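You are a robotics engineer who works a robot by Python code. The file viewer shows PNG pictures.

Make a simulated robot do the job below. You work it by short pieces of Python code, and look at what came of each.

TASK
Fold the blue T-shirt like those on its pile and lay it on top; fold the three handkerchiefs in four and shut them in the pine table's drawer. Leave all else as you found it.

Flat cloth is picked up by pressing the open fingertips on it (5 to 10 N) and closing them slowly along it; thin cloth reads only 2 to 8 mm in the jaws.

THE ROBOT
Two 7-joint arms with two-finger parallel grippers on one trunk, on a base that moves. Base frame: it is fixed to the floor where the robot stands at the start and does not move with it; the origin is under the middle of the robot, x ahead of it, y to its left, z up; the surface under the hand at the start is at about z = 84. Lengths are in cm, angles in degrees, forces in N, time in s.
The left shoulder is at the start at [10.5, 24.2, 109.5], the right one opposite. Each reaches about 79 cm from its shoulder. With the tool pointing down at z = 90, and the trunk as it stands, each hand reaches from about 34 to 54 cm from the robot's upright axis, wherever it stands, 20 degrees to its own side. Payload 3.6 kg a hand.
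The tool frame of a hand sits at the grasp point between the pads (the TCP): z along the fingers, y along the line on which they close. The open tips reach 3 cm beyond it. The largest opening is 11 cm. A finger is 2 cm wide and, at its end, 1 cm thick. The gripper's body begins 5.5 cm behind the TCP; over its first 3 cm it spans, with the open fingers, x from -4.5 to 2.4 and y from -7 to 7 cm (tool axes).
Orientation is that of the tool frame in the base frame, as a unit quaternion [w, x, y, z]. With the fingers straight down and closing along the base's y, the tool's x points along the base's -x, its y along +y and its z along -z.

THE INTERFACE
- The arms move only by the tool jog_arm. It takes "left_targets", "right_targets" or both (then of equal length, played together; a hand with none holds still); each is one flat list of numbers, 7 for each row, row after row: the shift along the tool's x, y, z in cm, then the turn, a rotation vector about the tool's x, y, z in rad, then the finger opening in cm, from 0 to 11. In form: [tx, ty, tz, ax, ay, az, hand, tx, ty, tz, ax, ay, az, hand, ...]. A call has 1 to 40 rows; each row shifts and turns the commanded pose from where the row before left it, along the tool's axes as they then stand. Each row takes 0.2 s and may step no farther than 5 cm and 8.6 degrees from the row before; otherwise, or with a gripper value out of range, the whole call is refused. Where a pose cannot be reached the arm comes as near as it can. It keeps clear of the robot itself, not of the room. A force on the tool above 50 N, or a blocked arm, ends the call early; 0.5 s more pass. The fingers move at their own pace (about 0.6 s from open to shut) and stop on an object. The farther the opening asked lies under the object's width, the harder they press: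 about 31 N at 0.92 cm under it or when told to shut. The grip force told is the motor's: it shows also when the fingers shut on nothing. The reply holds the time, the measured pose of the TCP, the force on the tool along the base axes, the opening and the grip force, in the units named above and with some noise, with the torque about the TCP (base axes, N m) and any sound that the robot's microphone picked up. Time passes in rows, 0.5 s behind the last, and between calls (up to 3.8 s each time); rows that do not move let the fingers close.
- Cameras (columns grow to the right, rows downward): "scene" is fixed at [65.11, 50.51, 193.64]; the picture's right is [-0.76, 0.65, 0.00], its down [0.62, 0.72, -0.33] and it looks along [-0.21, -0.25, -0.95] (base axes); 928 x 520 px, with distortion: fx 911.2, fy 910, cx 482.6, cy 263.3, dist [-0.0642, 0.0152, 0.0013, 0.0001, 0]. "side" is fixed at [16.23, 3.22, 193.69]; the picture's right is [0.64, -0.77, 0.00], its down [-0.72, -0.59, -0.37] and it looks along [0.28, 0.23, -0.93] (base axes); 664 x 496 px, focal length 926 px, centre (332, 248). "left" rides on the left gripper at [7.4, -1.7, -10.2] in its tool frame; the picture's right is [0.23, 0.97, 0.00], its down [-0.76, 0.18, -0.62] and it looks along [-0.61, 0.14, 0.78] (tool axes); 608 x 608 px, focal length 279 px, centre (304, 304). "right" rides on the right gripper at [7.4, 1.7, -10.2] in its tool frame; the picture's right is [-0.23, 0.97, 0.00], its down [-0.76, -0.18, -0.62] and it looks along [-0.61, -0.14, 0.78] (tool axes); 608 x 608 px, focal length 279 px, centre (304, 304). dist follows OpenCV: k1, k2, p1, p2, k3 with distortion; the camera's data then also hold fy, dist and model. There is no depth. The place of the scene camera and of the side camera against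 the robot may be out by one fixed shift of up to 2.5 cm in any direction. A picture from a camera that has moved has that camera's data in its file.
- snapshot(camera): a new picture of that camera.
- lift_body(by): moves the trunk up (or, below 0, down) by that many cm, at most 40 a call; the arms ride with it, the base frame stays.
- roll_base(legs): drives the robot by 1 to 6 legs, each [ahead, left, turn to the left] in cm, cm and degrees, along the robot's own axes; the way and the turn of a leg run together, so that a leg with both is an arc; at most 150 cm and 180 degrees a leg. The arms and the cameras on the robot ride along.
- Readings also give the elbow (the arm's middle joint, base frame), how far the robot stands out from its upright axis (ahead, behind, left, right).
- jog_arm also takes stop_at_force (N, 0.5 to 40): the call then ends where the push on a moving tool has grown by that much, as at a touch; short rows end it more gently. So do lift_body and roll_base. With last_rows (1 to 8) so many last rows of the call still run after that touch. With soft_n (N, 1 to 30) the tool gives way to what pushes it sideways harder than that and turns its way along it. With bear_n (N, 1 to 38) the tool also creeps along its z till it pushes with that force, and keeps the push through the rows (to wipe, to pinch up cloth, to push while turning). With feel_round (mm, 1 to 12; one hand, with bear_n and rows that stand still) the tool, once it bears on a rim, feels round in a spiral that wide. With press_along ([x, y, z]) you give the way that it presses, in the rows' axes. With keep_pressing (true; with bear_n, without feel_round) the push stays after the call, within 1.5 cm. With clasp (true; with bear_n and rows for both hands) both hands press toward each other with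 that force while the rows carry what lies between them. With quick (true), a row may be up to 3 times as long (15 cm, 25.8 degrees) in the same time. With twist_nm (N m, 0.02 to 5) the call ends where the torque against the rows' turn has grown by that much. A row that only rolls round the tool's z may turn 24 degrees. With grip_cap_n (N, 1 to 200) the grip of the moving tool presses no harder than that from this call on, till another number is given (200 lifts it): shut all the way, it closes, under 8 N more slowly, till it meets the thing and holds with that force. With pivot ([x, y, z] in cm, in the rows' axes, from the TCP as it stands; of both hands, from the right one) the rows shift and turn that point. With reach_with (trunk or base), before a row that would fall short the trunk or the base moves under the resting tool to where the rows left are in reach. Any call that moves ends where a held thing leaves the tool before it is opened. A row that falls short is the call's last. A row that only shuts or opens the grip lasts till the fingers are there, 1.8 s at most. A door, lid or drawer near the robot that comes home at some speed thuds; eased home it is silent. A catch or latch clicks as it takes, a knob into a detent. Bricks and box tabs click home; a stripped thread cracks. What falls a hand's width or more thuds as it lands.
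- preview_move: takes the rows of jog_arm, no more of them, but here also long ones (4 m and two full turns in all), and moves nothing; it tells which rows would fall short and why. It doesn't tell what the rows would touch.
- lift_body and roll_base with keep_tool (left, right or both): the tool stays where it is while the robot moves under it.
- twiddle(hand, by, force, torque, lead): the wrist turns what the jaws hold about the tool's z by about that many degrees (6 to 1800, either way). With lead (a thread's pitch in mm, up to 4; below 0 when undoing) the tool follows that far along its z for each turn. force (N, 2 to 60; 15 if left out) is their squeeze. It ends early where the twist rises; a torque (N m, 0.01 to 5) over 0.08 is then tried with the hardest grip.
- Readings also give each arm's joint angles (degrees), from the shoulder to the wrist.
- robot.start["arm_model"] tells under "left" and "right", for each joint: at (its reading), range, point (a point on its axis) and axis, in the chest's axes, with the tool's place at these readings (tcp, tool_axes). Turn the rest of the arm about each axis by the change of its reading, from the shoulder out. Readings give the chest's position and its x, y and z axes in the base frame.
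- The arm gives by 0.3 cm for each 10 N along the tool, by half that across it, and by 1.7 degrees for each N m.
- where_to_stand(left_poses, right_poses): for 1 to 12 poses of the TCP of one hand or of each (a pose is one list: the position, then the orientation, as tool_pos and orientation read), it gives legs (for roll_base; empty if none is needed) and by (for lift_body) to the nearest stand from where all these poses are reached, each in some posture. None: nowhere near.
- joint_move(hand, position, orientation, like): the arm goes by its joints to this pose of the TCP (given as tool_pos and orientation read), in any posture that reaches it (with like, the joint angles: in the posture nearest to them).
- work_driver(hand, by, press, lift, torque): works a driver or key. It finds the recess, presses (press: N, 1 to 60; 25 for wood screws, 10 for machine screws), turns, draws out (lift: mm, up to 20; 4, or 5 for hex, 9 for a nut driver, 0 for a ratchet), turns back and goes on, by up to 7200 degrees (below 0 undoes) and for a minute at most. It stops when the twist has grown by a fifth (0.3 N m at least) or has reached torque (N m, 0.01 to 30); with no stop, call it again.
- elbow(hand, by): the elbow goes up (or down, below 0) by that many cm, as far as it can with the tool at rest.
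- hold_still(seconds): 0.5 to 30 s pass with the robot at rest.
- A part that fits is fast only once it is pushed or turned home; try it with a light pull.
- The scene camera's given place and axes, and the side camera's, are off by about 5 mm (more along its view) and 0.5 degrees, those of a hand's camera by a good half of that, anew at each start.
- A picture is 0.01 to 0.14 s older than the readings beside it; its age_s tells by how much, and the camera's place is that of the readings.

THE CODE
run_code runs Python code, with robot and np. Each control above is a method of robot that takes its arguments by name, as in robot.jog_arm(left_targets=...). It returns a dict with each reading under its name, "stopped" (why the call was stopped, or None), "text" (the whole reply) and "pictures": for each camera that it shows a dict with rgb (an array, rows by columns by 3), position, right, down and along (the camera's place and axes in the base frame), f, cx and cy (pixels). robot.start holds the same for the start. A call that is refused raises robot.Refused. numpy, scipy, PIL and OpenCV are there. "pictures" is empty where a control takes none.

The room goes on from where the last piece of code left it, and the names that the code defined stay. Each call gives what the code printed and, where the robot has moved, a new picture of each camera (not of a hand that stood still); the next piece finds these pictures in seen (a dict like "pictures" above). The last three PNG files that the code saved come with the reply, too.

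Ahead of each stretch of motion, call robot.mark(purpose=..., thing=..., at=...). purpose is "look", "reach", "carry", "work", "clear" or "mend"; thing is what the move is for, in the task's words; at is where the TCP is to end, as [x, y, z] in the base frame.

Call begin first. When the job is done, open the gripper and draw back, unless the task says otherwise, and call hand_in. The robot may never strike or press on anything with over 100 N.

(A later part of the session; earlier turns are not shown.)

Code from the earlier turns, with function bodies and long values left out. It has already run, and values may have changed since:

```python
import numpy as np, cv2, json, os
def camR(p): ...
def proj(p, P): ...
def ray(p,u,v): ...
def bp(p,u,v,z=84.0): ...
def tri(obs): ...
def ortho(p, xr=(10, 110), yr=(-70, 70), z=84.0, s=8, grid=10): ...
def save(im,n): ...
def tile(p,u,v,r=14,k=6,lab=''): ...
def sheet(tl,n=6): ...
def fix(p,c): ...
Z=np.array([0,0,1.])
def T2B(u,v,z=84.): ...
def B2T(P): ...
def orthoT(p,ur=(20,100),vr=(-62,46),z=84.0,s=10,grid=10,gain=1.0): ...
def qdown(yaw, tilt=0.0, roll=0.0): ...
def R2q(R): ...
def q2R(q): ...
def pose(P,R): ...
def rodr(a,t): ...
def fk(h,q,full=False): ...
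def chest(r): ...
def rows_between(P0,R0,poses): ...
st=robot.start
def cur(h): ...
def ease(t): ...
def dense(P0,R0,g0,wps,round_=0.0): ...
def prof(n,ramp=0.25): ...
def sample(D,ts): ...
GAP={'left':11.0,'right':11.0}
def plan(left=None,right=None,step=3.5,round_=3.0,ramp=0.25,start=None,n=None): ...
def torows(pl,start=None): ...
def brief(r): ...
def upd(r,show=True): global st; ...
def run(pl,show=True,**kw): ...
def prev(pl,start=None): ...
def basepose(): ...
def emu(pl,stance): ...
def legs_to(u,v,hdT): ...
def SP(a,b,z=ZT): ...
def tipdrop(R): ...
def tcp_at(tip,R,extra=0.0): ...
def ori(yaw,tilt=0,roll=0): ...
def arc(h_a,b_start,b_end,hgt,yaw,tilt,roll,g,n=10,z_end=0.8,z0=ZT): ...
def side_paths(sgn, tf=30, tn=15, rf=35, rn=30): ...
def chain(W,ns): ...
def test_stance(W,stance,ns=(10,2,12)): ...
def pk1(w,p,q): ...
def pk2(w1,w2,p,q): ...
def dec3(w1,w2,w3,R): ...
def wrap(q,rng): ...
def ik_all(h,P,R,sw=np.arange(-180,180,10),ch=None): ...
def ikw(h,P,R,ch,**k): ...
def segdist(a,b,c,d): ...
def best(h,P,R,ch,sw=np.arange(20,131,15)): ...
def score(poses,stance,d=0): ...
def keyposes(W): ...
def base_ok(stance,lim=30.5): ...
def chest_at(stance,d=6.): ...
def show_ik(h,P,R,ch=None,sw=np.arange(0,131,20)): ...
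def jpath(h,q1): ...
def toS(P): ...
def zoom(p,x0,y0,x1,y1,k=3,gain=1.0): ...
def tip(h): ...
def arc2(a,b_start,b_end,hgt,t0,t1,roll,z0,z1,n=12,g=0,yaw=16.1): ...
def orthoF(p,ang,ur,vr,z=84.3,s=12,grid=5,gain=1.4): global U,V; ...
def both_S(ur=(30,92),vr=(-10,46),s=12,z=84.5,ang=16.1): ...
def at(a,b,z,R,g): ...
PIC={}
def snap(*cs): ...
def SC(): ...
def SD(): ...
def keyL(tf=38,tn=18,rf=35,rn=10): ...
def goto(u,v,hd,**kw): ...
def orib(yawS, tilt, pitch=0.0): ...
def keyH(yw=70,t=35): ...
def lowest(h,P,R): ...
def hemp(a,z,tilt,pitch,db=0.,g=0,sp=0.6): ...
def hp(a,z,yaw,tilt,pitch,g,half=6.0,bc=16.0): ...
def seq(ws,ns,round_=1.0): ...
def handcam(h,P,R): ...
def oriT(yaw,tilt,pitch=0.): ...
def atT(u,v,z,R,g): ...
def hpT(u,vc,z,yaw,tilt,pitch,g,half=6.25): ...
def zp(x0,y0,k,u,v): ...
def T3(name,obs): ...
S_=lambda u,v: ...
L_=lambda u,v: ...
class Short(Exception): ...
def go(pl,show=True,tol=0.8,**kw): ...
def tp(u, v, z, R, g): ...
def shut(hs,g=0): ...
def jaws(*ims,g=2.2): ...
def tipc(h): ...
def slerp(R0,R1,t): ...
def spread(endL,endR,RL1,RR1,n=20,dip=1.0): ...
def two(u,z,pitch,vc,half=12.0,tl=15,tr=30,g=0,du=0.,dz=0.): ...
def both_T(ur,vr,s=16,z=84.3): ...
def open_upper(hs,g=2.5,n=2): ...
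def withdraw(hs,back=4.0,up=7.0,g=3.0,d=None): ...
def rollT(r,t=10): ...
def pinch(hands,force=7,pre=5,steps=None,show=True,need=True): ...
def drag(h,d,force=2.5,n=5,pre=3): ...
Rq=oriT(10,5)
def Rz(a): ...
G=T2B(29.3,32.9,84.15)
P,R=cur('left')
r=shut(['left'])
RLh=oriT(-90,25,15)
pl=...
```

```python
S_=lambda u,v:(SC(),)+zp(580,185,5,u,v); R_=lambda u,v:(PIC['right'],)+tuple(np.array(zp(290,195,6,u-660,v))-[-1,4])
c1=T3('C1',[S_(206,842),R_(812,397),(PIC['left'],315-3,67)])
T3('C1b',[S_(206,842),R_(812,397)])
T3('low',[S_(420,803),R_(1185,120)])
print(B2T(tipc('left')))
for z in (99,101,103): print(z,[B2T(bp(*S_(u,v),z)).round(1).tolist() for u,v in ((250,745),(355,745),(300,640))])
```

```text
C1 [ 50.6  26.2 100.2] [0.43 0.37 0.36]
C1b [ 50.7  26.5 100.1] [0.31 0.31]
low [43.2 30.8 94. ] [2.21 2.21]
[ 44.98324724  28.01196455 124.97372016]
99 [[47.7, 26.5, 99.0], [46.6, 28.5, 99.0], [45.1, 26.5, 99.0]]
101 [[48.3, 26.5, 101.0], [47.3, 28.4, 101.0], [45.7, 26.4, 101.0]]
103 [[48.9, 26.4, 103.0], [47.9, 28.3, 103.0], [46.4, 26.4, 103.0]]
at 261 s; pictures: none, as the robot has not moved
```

```python
import inspect
snap('scene','side','left','right')
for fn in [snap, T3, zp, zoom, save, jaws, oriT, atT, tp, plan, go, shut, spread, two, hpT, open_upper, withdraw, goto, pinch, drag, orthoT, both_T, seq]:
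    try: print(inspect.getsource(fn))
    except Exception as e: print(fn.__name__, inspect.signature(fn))
print(brief)
```

```text
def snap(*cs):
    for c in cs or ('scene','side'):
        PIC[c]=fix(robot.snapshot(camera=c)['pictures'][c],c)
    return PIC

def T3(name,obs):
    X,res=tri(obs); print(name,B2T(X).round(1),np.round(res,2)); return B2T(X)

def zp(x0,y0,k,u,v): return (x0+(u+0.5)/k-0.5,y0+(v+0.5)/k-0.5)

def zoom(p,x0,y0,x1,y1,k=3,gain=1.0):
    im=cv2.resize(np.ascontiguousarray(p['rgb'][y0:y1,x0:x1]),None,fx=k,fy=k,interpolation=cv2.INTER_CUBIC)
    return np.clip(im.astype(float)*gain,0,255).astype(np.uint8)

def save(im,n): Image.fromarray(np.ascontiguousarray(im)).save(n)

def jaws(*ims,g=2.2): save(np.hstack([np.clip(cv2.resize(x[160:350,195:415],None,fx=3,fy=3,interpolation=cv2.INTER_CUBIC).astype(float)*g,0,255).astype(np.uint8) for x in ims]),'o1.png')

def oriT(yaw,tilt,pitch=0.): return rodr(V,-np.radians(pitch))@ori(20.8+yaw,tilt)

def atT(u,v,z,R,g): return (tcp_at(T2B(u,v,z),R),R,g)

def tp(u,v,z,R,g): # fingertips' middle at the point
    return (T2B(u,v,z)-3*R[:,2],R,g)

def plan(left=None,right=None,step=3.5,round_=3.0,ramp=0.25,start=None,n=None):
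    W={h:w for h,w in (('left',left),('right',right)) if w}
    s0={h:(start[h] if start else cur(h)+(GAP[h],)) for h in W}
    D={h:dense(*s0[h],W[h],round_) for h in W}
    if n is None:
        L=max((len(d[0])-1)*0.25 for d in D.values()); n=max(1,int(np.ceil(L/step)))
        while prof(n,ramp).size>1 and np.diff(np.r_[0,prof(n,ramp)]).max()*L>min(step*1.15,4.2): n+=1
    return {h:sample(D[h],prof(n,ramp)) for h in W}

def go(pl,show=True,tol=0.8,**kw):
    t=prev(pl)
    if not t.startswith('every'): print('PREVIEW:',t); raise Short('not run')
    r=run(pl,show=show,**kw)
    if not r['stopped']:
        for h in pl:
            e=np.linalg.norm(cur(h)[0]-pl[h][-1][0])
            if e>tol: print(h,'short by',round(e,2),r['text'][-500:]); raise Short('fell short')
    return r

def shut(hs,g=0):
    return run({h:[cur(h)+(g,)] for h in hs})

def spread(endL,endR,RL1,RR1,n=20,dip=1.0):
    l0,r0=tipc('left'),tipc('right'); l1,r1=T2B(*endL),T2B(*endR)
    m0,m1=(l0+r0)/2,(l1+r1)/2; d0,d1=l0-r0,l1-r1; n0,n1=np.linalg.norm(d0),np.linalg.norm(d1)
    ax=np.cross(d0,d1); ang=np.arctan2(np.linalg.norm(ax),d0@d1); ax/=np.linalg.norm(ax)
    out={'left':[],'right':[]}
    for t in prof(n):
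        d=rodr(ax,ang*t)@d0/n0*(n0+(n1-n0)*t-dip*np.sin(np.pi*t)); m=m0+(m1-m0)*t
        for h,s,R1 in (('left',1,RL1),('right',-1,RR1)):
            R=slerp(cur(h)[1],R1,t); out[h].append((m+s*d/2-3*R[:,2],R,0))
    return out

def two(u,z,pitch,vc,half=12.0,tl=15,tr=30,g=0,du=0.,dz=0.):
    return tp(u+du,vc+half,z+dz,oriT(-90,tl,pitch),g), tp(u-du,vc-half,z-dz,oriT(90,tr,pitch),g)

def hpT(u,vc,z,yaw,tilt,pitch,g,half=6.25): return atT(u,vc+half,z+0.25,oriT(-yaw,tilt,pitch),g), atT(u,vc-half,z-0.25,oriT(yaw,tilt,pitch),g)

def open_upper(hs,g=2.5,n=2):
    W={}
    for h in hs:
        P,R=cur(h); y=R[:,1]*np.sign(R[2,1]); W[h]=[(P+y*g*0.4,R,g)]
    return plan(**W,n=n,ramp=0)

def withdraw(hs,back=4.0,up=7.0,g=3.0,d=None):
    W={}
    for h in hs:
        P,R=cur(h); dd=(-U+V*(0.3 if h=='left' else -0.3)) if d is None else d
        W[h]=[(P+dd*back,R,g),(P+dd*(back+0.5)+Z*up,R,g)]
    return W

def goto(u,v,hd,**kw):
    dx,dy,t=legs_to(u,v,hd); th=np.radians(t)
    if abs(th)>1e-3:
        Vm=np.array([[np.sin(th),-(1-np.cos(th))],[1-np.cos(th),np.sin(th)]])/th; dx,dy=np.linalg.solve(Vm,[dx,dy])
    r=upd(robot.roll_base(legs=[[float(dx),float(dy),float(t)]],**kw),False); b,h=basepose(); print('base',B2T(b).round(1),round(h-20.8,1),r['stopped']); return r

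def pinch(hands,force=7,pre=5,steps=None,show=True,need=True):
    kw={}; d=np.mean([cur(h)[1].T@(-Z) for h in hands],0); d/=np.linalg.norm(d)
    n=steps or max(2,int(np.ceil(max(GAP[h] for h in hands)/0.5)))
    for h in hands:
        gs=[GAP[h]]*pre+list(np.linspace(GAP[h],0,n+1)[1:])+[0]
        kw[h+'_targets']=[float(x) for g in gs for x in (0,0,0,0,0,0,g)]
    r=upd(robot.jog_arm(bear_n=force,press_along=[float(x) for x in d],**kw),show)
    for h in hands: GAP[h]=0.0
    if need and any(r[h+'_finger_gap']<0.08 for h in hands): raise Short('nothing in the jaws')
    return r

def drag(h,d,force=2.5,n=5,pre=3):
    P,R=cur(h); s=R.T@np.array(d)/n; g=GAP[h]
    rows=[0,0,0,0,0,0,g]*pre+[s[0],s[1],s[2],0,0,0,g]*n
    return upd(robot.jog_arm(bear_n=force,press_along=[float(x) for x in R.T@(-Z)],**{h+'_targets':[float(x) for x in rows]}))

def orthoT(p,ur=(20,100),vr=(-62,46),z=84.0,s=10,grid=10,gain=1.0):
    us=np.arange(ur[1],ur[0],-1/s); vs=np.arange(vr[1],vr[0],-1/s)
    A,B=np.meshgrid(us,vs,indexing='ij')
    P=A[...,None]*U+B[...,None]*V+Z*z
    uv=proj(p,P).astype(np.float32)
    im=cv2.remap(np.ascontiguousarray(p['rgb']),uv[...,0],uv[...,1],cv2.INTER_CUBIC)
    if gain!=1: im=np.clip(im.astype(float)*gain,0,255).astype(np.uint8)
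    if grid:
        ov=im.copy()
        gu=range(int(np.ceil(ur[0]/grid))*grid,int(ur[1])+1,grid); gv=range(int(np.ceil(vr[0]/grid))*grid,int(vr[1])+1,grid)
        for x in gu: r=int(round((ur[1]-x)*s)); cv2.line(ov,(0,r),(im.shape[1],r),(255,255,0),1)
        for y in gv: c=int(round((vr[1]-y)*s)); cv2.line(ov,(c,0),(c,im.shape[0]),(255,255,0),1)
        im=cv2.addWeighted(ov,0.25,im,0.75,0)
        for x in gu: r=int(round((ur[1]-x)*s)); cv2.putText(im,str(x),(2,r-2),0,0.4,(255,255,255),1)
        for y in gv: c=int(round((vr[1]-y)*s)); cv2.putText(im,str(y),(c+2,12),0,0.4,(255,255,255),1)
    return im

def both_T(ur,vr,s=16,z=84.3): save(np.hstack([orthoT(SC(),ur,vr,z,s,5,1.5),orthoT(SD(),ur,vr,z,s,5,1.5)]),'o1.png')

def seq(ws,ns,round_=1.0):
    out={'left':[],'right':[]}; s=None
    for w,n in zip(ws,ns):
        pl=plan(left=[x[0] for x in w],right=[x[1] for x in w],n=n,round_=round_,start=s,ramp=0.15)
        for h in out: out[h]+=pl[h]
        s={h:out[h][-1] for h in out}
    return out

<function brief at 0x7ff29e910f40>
at 261 s; pictures: none, as the robot has not moved
```

```python
save(PIC['scene']['rgb'],'o1.png'); save(PIC['side']['rgb'],'o2.png'); save(np.hstack([PIC['left']['rgb'],PIC['right']['rgb']]),'o3.png')
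for h in ('left','right'): print(h,B2T(tipc(h)).round(1),GAP[h])
print(B2T(basepose()[0]), basepose()[1]-20.8)
```

```text
left [ 45.  28. 125.] 0.0
right [ 45.1  -0.  103. ] 4.0
[-8.78935007 18.53945591  0.        ] 0.09999999999999787
at 261 s; pictures: o1.png, o2.png, o3.png
```

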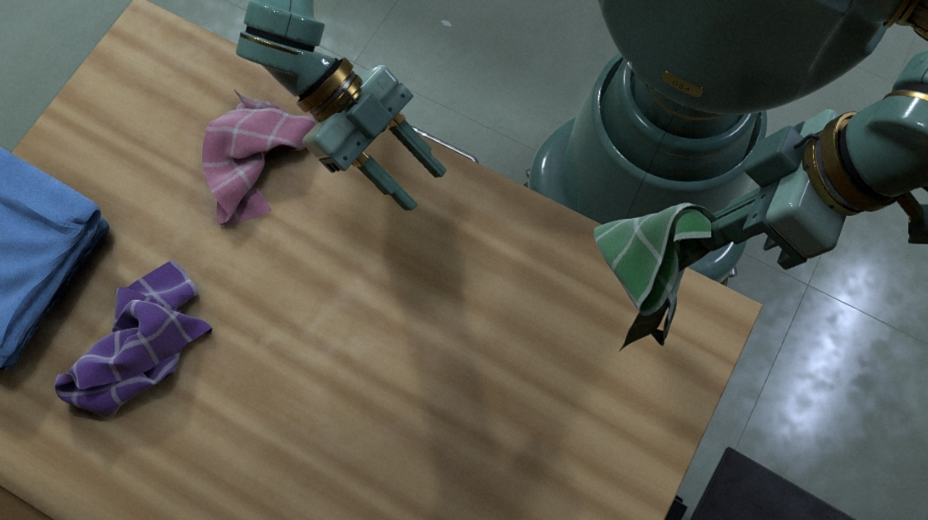

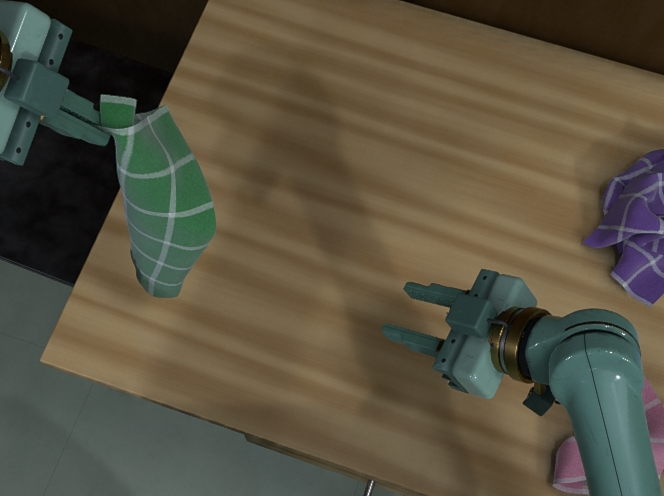

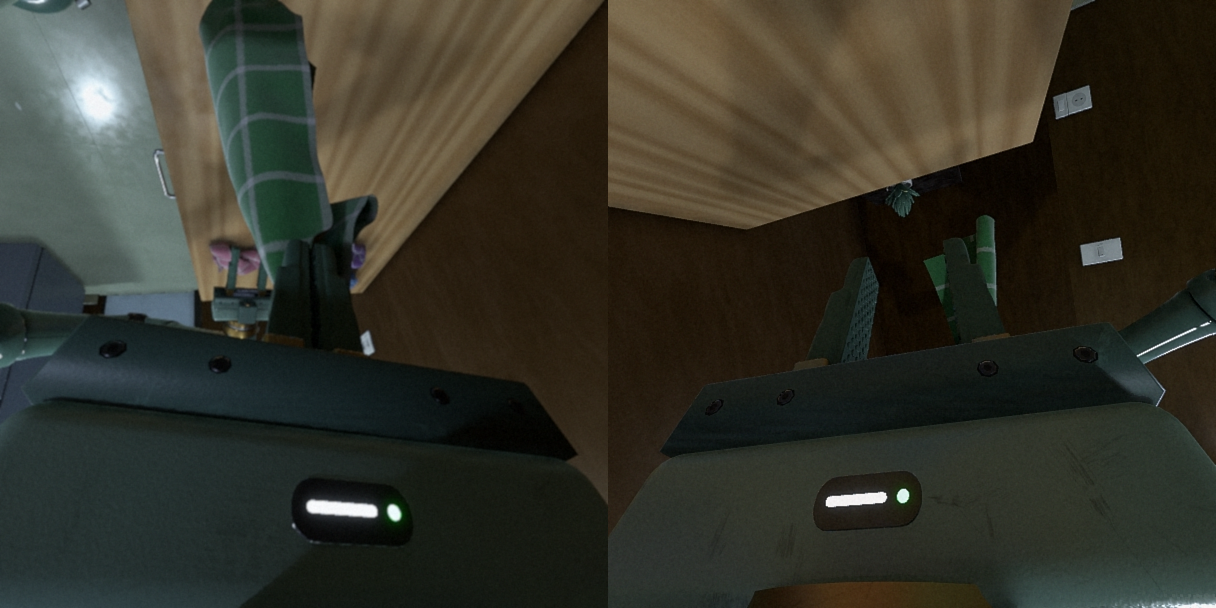

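```python
C1=T2B(50.6,26.3,100.2); L0=tipc('left'); RL0=cur('left')[1]
stn=(-8.8,18.5,0)
for ang in (-45,-60,-75,-90):
  for (lu,lv,lz) in ((40,26,125),(36,22,125),(42,20,125),(36,28,125),(32,24,123)):
    Q=Rz(ang); RL=Q@RL0; L1=T2B(lu,lv,lz); c=L1+Q@(C1-L0)
    out=[]
    for tl in (55,70):
        RR=oriT(180+ang,tl)
        out.append(score([{'left':(L1-3*RL[:,2],RL),'right':(c-1*RR[:,2],RR)},{'left':(L1-3*RL[:,2],RL),'right':(c-7*RR[:,2],RR)}],stn,-4))
    print(ang,(lu,lv,lz),B2T(c).round(1),out)
```

```text
-45 (40, 26, 125) [ 42.8  20.8 100.2] [(np.float64(27.0), np.float64(26.2)), (-1, -1)]
-45 (36, 22, 125) [ 38.8  16.8 100.2] [(np.float64(32.5), np.float64(26.2)), (np.float64(31.5), np.float64(28.1))]
-45 (42, 20, 125) [ 44.8  14.8 100.2] [(np.float64(13.8), np.float64(26.2)), (-1, -1)]
-45 (36, 28, 125) [ 38.8  22.8 100.2] [(np.float64(28.0), np.float64(26.2)), (np.float64(28.0), np.float64(28.1))]
-45 (32, 24, 123) [34.8 18.8 98.2] [(np.float64(31.9), np.float64(26.2)), (np.float64(30.8), np.float64(28.1))]
-60 (40, 26, 125) [ 41.3  20.3 100.2] [(np.float64(27.0), np.float64(26.2)), (np.float64(27.0), np.float64(28.1))]
-60 (36, 22, 125) [ 37.3  16.3 100.2] [(np.float64(26.1), np.float64(26.2)), (np.float64(26.1), np.float64(28.1))]
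-60 (42, 20, 125) [ 43.3  14.3 100.2] [(np.float64(28.7), np.float64(26.2)), (np.float64(28.7), np.float64(28.1))]
-60 (36, 28, 125) [ 37.3  22.3 100.2] [(np.float64(30.6), np.float64(26.2)), (np.float64(30.1), np.float64(28.1))]
-60 (32, 24, 123) [33.3 18.3 98.2] [(np.float64(28.1), np.float64(26.2)), (np.float64(26.0), np.float64(28.1))]
-75 (40, 26, 125) [ 39.8  20.1 100.2] [(np.float64(18.3), np.float64(26.2)), (np.float64(18.3), np.float64(28.1))]
-75 (36, 22, 125) [ 35.8  16.1 100.2] [(np.float64(26.9), np.float64(26.2)), (np.float64(28.8), np.float64(28.1))]
-75 (42, 20, 125) [ 41.8  14.1 100.2] [(-1, -1), (-1, -1)]
-75 (36, 28, 125) [ 35.8  22.1 100.2] [(np.float64(24.9), np.float64(26.2)), (np.float64(24.9), np.float64(28.1))]
-75 (32, 24, 123) [31.8 18.1 98.2] [(np.float64(25.7), np.float64(26.2)), (np.float64(25.7), np.float64(28.1))]
-90 (40, 26, 125) [ 38.3  20.4 100.2] [(-1, -1), (-1, -1)]
-90 (36, 22, 125) [ 34.3  16.4 100.2] [(np.float64(16.1), np.float64(26.2)), (np.float64(16.1), np.float64(28.1))]
-90 (42, 20, 125) [ 40.3  14.4 100.2] [(-1, -1), (-1, -1)]
-90 (36, 28, 125) [ 34.3  22.4 100.2] [(np.float64(12.8), np.float64(26.2)), (np.float64(12.8), np.float64(28.1))]
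-90 (32, 24, 123) [30.3 18.4 98.2] [(np.float64(13.6), np.float64(26.2)), (np.float64(14.8), np.float64(28.1))]
at 261 s; pictures: none, as the robot has not moved
```

```python
Q=Rz(-60); RL=Q@RL0; L1=T2B(42,22,125); c=L1+Q@(C1-L0); print(B2T(c))
RR=oriT(120,62)
robot.mark(purpose='mend',thing='green handkerchief',at=[float(x) for x in c-12*RR[:,2]])
pl=plan(left=[(L1-3*RL[:,2],RL,0)],right=[(c-12*RR[:,2]-Z*1.5,RR,4.5)],n=14)
go(pl); robot.hold_still(seconds=0.8); snap('scene','side','right','left')
save(PIC['scene']['rgb'],'o1.png'); save(PIC['side']['rgb'],'o2.png'); save(np.hstack([zoom(PIC['left'],0,0,608,608,1,1.5),zoom(PIC['right'],0,0,608,608,1,1.8)]),'o3.png')
```

```text
[ 43.32577159  16.27976715 100.22627984]
PREVIEW: left hand would fall short: row 8, 9, 10, 11, 12 (row 8: joint 5 at its end (1 is at the shoulder); short by 0.5 cm and 4.0 degrees; another posture of the arm reaches the last pose; with reach_with the robot looks for a place from which the rows are in reach)
Traceback (most recent call last):
  File "code89", line 5, in <module>
    go(pl); robot.hold_still(seconds=0.8); snap('scene','side','right','left')
    ~~^^^^
  File "code55", line 5, in go
    if not t.startswith('every'): print('PREVIEW:',t); raise Short('not run')
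                                                       ^^^^^^^^^^^^^^^^^^^^^^
Short: not run
at 261 s; pictures: scene, side
```

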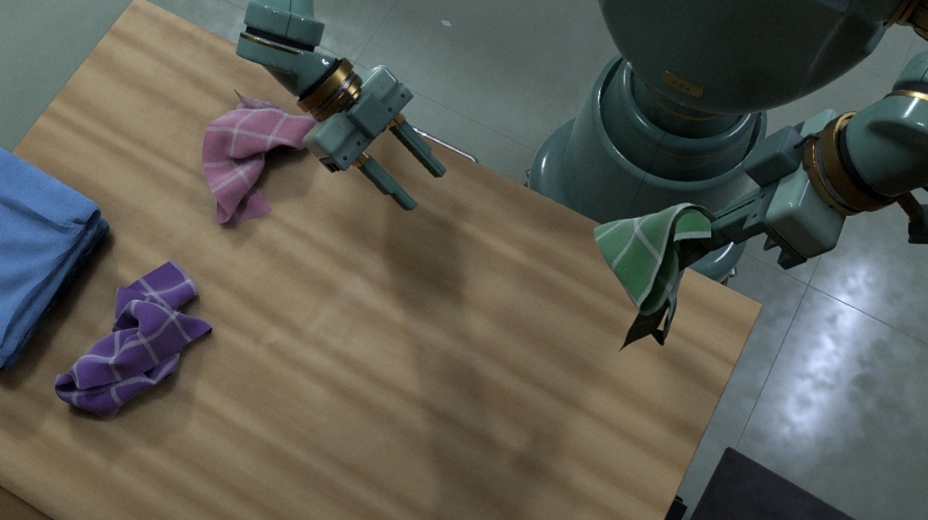

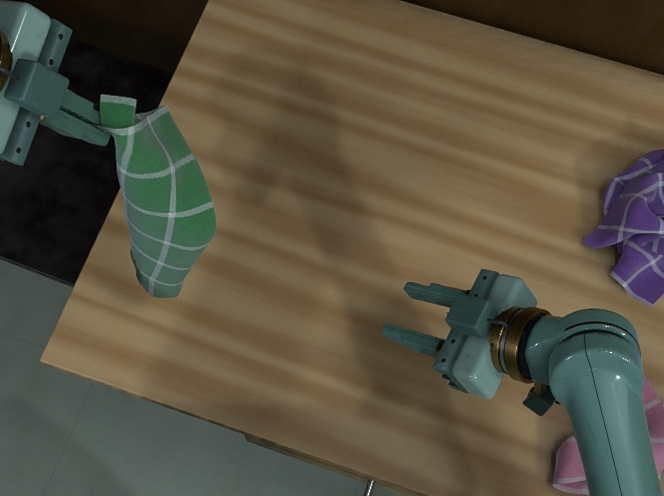

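```python
print(brief(st))
for ang in (-45,-52,-60):
  for (lu,lv,lz) in ((42,22,125),(38,24,125),(36,24,122),(40,26,121)):
   for R_ in (RL0,oriT(-90,15,15),oriT(-90,25,25)):
    Q=Rz(ang); RL=Q@R_; L1=T2B(lu,lv,lz); c=L1+Q@(C1-L0); RR=oriT(180+ang,62)
    pl=plan(left=[(L1-3*RL[:,2],RL,0)],right=[(c-12*RR[:,2]-Z*1.5,RR,4.5),(c-1*RR[:,2],RR,4.5)],n=14)
    print(ang,(lu,lv,lz),prev(pl)[:110])
```

```text
stopped=None t=260.3
 l T[ 44.28  29.28 127.6 ] F[-1.5, -0.7, -1.0] gap 0.20 grip 30.2 elbT [ 23.  56. 130.] q [138, 31, -88, 78, 156, -106, -5]
 r T[ 44.63  -2.43 104.7 ] F[0.2, -1.0, 1.1] gap 3.95 grip 0.1 elbT [ 18. -30. 105.] q [70, 55, -42, 99, 139, -87, -19]
-45 (42, 22, 125) left hand would fall short: row 11, 12 (row 11: joint 5 at its end (1 is at the shoulder); short by 0.5 cm and
-45 (42, 22, 125) left hand would fall short: row 12 (row 12: joint 5 at its end (1 is at the shoulder); short by 0.6 cm and 3.0
-45 (42, 22, 125) right hand would fall short: row 7, 8, 9, 10 (row 7: joint 5 at its end (1 is at the shoulder); short by 0.3 c
-45 (38, 24, 125) left hand would fall short: row 9, 10, 11, 12, 13 (row 9: joint 5 at its end (1 is at the shoulder); short by 
-45 (38, 24, 125) left hand would fall short: row 10, 11, 12, 13 (row 10: joint 5 at its end (1 is at the shoulder); short by 0.
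-45 (38, 24, 125) right hand would fall short: row 8, 9, 10 (row 8: joint 5 at its end (1 is at the shoulder); short by 1.5 cm a
-45 (36, 24, 122) left hand would fall short: row 10, 11, 12, 13 (row 10: joint 5 at its end (1 is at the shoulder); short by 0.
-45 (36, 24, 122) left hand would fall short: row 12, 13 (row 12: joint 5 at its end (1 is at the shoulder); short by 0.5 cm and
-45 (36, 24, 122) right hand would fall short: row 8, 9, 10 (row 8: joint 5 at its end (1 is at the shoulder); short by 0.7 cm a
-45 (40, 26, 121) left hand would fall short: row 11, 12 (row 11: joint 5 at its end (1 is at the shoulder); short by 0.5 cm and
-45 (40, 26, 121) right hand would fall short: row 9 (row 9: joint 5 at its end (1 is at the shoulder); short by 1.9 cm and 6.0 
-45 (40, 26, 121) right hand would fall short: row 9 (row 9: joint 5 at its end (1 is at the shoulder); short by 1.9 cm and 6.0 
-52 (42, 22, 125) left hand would fall short: row 9, 11, 12 (row 9: joint 5 at its end (1 is at the shoulder); short by 0.5 cm a
-52 (42, 22, 125) left hand would fall short: row 10, 11, 12 (row 10: joint 5 at its end (1 is at the shoulder); short by 0.3 cm
-52 (42, 22, 125) right hand would fall short: row 8, 9 (row 8: joint 5 at its end (1 is at the shoulder); short by 0.8 cm and 4
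-52 (38, 24, 125) left hand would fall short: row 8, 9, 10, 11, 12, 13 (row 8: joint 5 at its end (1 is at the shoulder); short 
-52 (38, 24, 125) left hand would fall short: row 9, 10, 11, 12 (row 9: joint 5 at its end (1 is at the shoulder); short by 0.4 
-52 (38, 24, 125) left hand would fall short: row 12 (row 12: joint 5 at its end (1 is at the shoulder); short by 0.4 cm and 3.0
-52 (36, 24, 122) left hand would fall short: row 9, 10, 11, 12, 13 (row 9: joint 5 at its end (1 is at the shoulder); short by 
-52 (36, 24, 122) left hand would fall short: row 10, 11, 12, 13 (row 10: joint 5 at its end (1 is at the shoulder); short by 0.
-52 (36, 24, 122) right hand would fall short: row 9 (row 9: joint 5 at its end (1 is at the shoulder); short by 0.8 cm and 3.0 
-52 (40, 26, 121) left hand would fall short: row 10, 11, 12 (row 10: joint 5 at its end (1 is at the shoulder); short by 0.5 cm
-52 (40, 26, 121) left hand would fall short: row 12 (row 12: joint 5 at its end (1 is at the shoulder); short by 0.4 cm and 3.0
-52 (40, 26, 121) every row is in reach
-60 (42, 22, 125) left hand would fall short: row 8, 9, 10, 11, 12 (row 8: joint 5 at its end (1 is at the shoulder); short by 0
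-60 (42, 22, 125) left hand would fall short: row 9, 10, 11, 12 (row 9: joint 5 at its end (1 is at the shoulder); short by 0.5 
-60 (42, 22, 125) left hand would fall short: row 11, 12 (row 11: joint 5 at its end (1 is at the shoulder); short by 0.4 cm and
-60 (38, 24, 125) left hand would fall short: row 8, 9, 10, 11, 12, 13 (row 8: joint 5 at its end (1 is at the shoulder); short 
-60 (38, 24, 125) left hand would fall short: row 8, 9, 10, 11, 12 (row 8: joint 5 at its end (1 is at the shoulder); short by 0
-60 (38, 24, 125) left hand would fall short: row 10, 11, 12, 13 (row 10: joint 5 at its end (1 is at the shoulder); short by 0.
-60 (36, 24, 122) left hand would fall short: row 8, 9, 10, 11, 12 (row 8: joint 5 at its end (1 is at the shoulder); short by 0
-60 (36, 24, 122) left hand would fall short: row 9, 10, 11, 12, 14 (row 9: joint 5 at its end (1 is at the shoulder); short by 
-60 (36, 24, 122) left hand would fall short: row 11, 12, 13 (row 11: joint 5 at its end (1 is at the shoulder); short by 0.4 cm
-60 (40, 26, 121) left hand would fall short: row 8, 9, 10, 11, 12 (row 8: joint 5 at its end (1 is at the shoulder); short by 0
-60 (40, 26, 121) left hand would fall short: row 10, 11, 12 (row 10: joint 5 at its end (1 is at the shoulder); short by 0.5 cm
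-60 (40, 26, 121) left hand would fall short: row 11, 12 (row 11: joint 5 at its end (1 is at the shoulder); short by 0.4 cm and
at 261 s; pictures: scene, side
```

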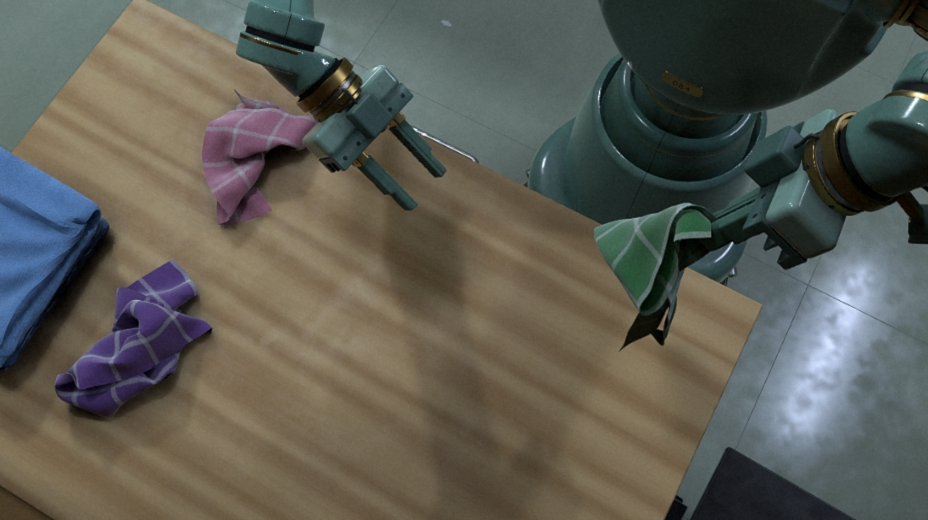

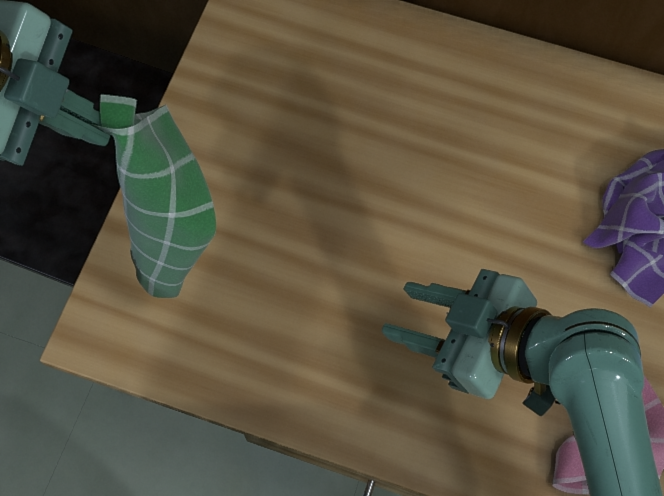

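```python
Q=Rz(-52); RL=Q@oriT(-90,25,25); L1=T2B(40,26,121); c=L1+Q@(C1-L0); print(B2T(c))
RR=oriT(128,62)
robot.mark(purpose='mend',thing='green handkerchief',at=[float(x) for x in c-12*RR[:,2]])
for n in (14,16,18,12):
    pl=plan(left=[(L1-3*RL[:,2],RL,0)],right=[(c-12*RR[:,2]-Z*1.5,RR,4.5)],n=n)
    t=prev(pl); print(n,t[:150])
    if t.startswith('every'): break
go(pl); snap('scene','side','right','left')
save(PIC['scene']['rgb'],'o1.png'); save(PIC['side']['rgb'],'o2.png'); save(np.hstack([zoom(PIC['left'],0,0,608,608,1,1.5),zoom(PIC['right'],0,0,608,608,1,1.8)]),'o3.png')
```

```text
[42.10897181 20.5199478  96.22627984]
14 every row is in reach
stopped=None t=264.1
 l T[ 40.33  27.71 123.42] F[-1.5, -0.9, -0.5] gap 0.20 grip 31.1 elbT [ 27.  56. 121.] q [115, 30, -61, 82, 164, -123, -38]
 r T[ 48.6   11.96 100.31] F[-0.5, -1.3, 1.1] gap 4.55 grip 0.0 elbT [ 31.  -7. 106.] q [82, 6, -34, 38, 164, -152, -25]
at 265 s; pictures: scene, right, left, side, o1.png, o2.png, o3.png
```

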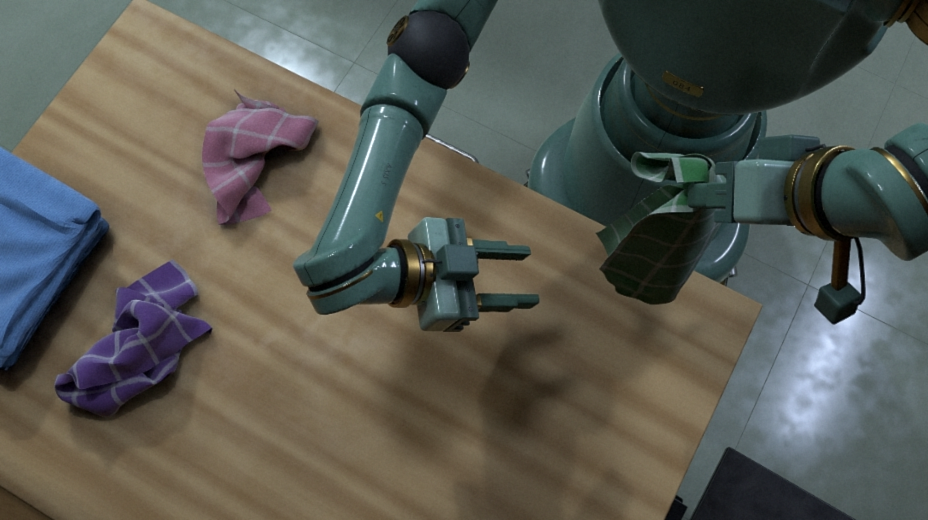

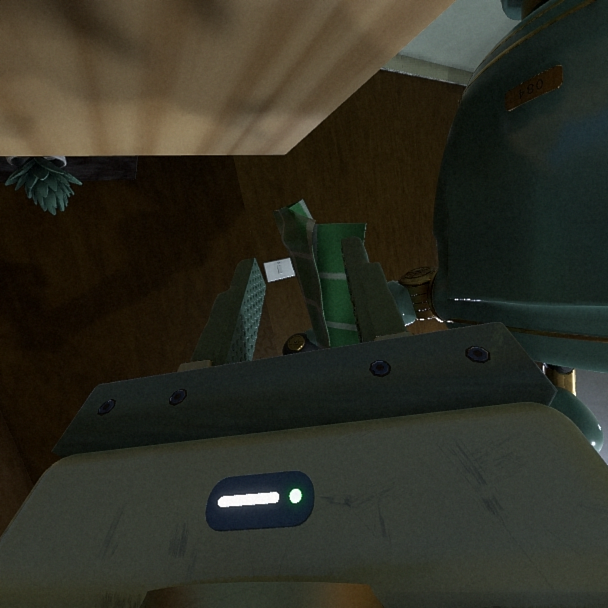

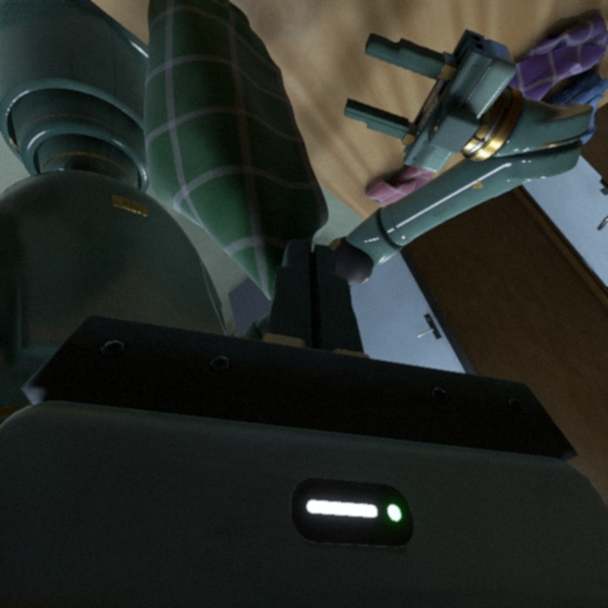

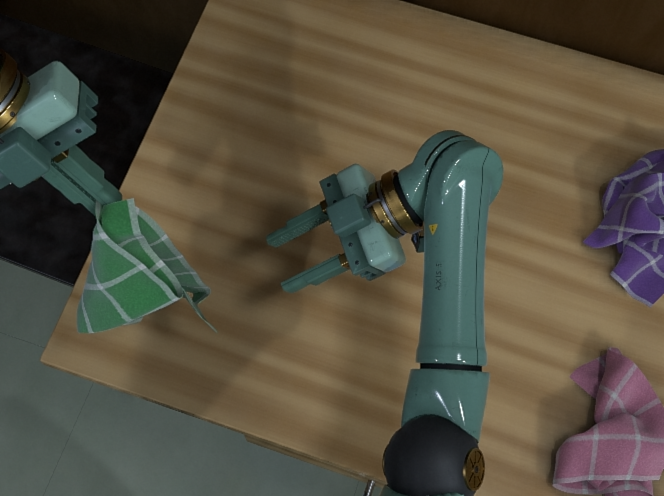

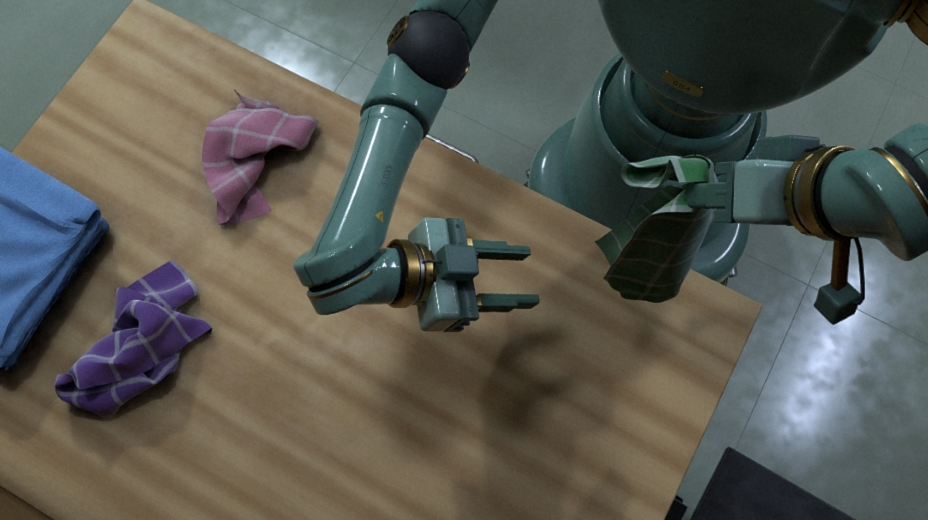

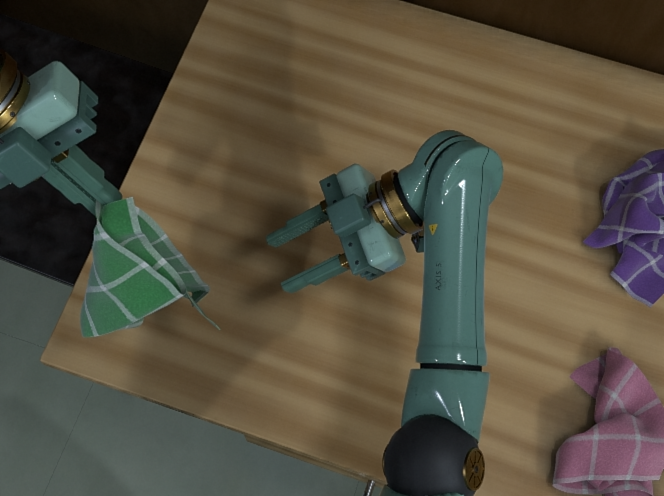

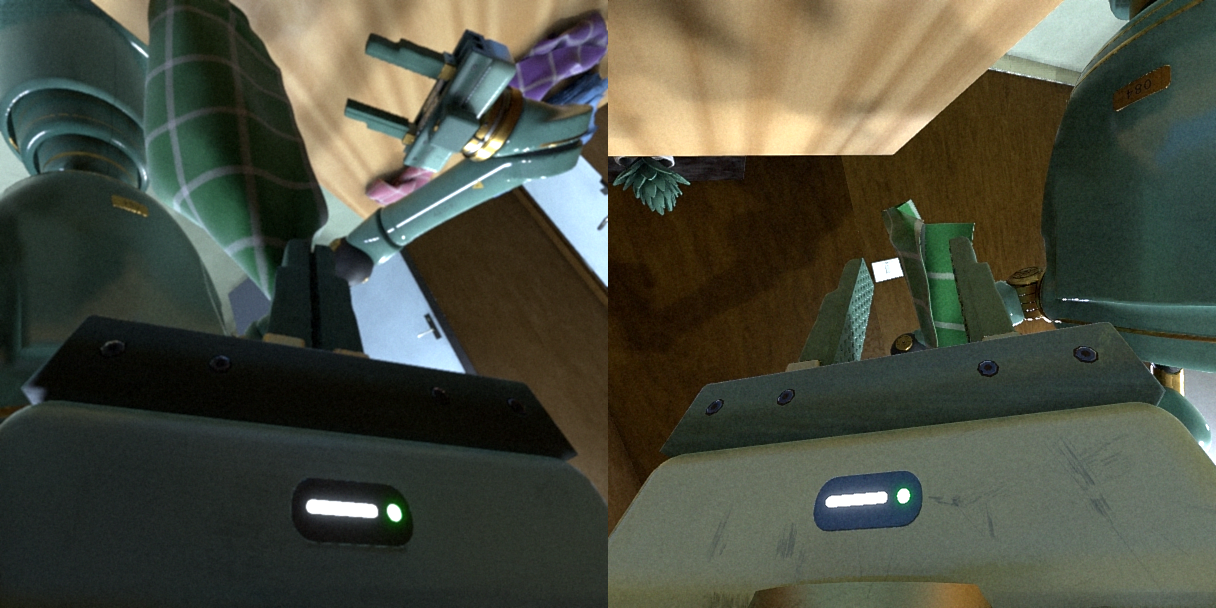

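```python
snap('scene','side','right')
save(np.hstack([zoom(SC(),580,200,680,310,6,2.5),zoom(SD(),150,240,250,350,6,1.5)]),'o1.png'); save(zoom(PIC['right'],255,180,385,360,5,2.5),'o2.png')
```

```text
at 265 s; pictures: o1.png, o2.png
```

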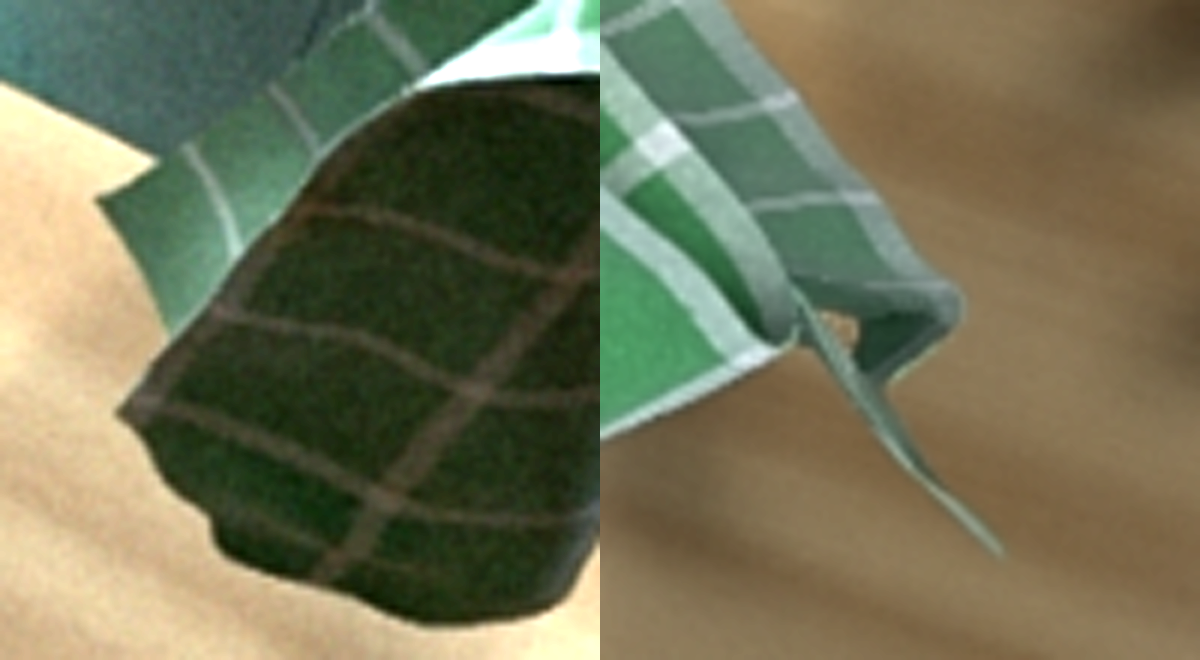

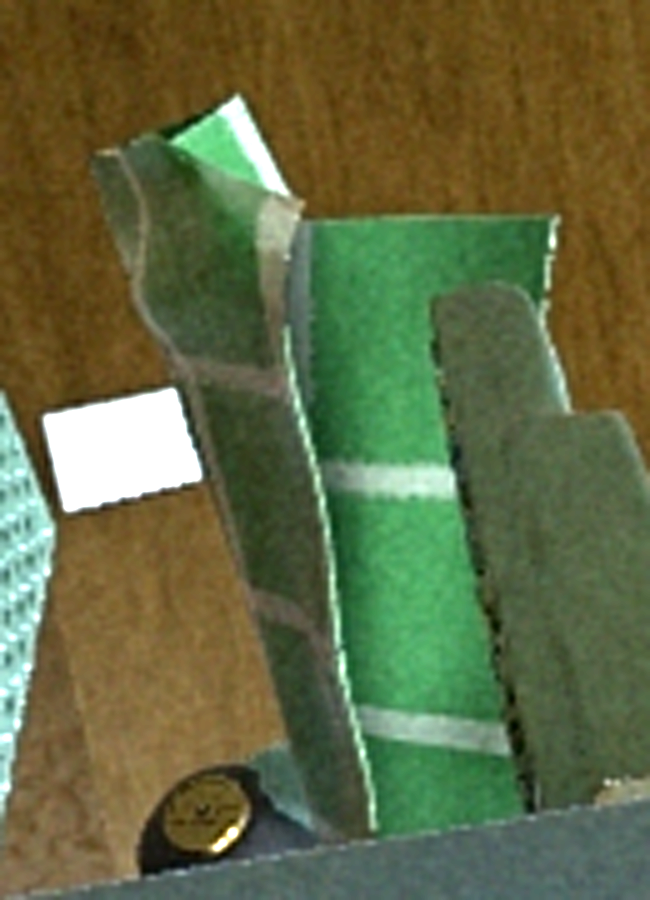

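```python
sc=lambda u,v:(SC(),)+zp(580,200,6,u,v); sd=lambda u,v:(SD(),)+zp(150,240,6,u-600,v); rc=lambda u,v:(PIC['right'],)+zp(255,180,5,u,v)
c1=T3('C1',[sc(98,201),sd(1004,556),rc(558,216)])
c1b=T3('C1 sc+sd',[sc(98,201),sd(1004,556)])
T3('C2 fold',[sc(118,411),sd(960,300),rc(303,203)])
# points on the flap: intersect scene rays with the plane through side camera and the edge-on line
Ps=np.array(SD()['position']); n_=np.cross(ray(*sd(1004,556)),ray(*sd(890,440))); n_/=np.linalg.norm(n_); print('normal',B2T(n_).round(2))
def onpl(o,n_=n_,P0=Ps):
    C=np.array(o[0]['position']); d=ray(*o); return B2T(C+d*((P0-C)@n_)/(d@n_)).round(1)
for q in [(98,201),(188,148),(270,88),(168,335),(238,252),(135,265)]: print(q,onpl(sc(*q)))
for q in [(558,216),(430,217),(310,221),(450,482),(325,472),(545,310)]: print('r',q,onpl(rc(*q)))
print(B2T(tipc('right')))
```

```text
C1 [38.4 18.1 97.2] [0.08 0.13 0.09]
C1 sc+sd [38.5 18.1 97.5] [0.01 0.01]
C2 fold [42.2 20.4 96.6] [0.45 0.93 0.66]
normal [ 0.89 -0.44  0.12]
(98, 201) [38.5 18.1 97.6]
(188, 148) [ 38.5  19.4 102. ]
(270, 88) [ 38.5  20.4 105.9]
(168, 335) [39.8 20.4 96.3]
(238, 252) [ 39.5  21.  100.9]
(135, 265) [39.1 19.3 97.1]
r (558, 216) [38.5 18.  97.2]
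r (430, 217) [39.5 19.9 96.7]
r (310, 221) [40.5 21.9 96.2]
r (450, 482) [ 39.4  20.8 101.2]
r (325, 472) [ 40.5  23.  100.7]
r (545, 310) [38.6 18.6 98.6]
[47.002053   14.08885392 98.91619518]
at 265 s; pictures: none, as the robot has not moved
```

```python
G=T2B(39.45,20.3,97.85); RR=oriT(66,68); d=RR[:,2]
robot.mark(purpose='mend',thing='green handkerchief',at=[float(x) for x in G-3*d])
pl=plan(right=[(G-10.5*d,RR,4.0),(G-3*d,RR,4.0)],n=14,round_=2.5)
print(prev(pl)); print(lowest('right',G-3*d,RR))
go(pl); snap('scene','side','right')
save(np.hstack([zoom(SC(),540,180,690,320,4,2.2),zoom(SD(),140,240,290,380,4,1.5)]),'o1.png'); save(zoom(PIC['right'],195,130,415,360,4,2.2),'o2.png')
```

```text
every row is in reach
(np.float64(98.8), np.float64(93.5), np.float64(101.1))
stopped=None t=268.4
 l T[ 40.33  27.72 123.43] F[-1.5, -1.0, -0.7] gap 0.20 grip 31.6 elbT [ 27.  56. 121.] q [115, 30, -61, 82, 164, -122, -38]
 r T[38.28 17.79 98.9 ] F[0.8, -1.5, 0.8] gap 3.95 grip 0.0 elbT [13. -6. 85.] q [31, 3, -17, 126, 81, -100, 8]
at 268 s; pictures: scene, right, side, o1.png, o2.png
```

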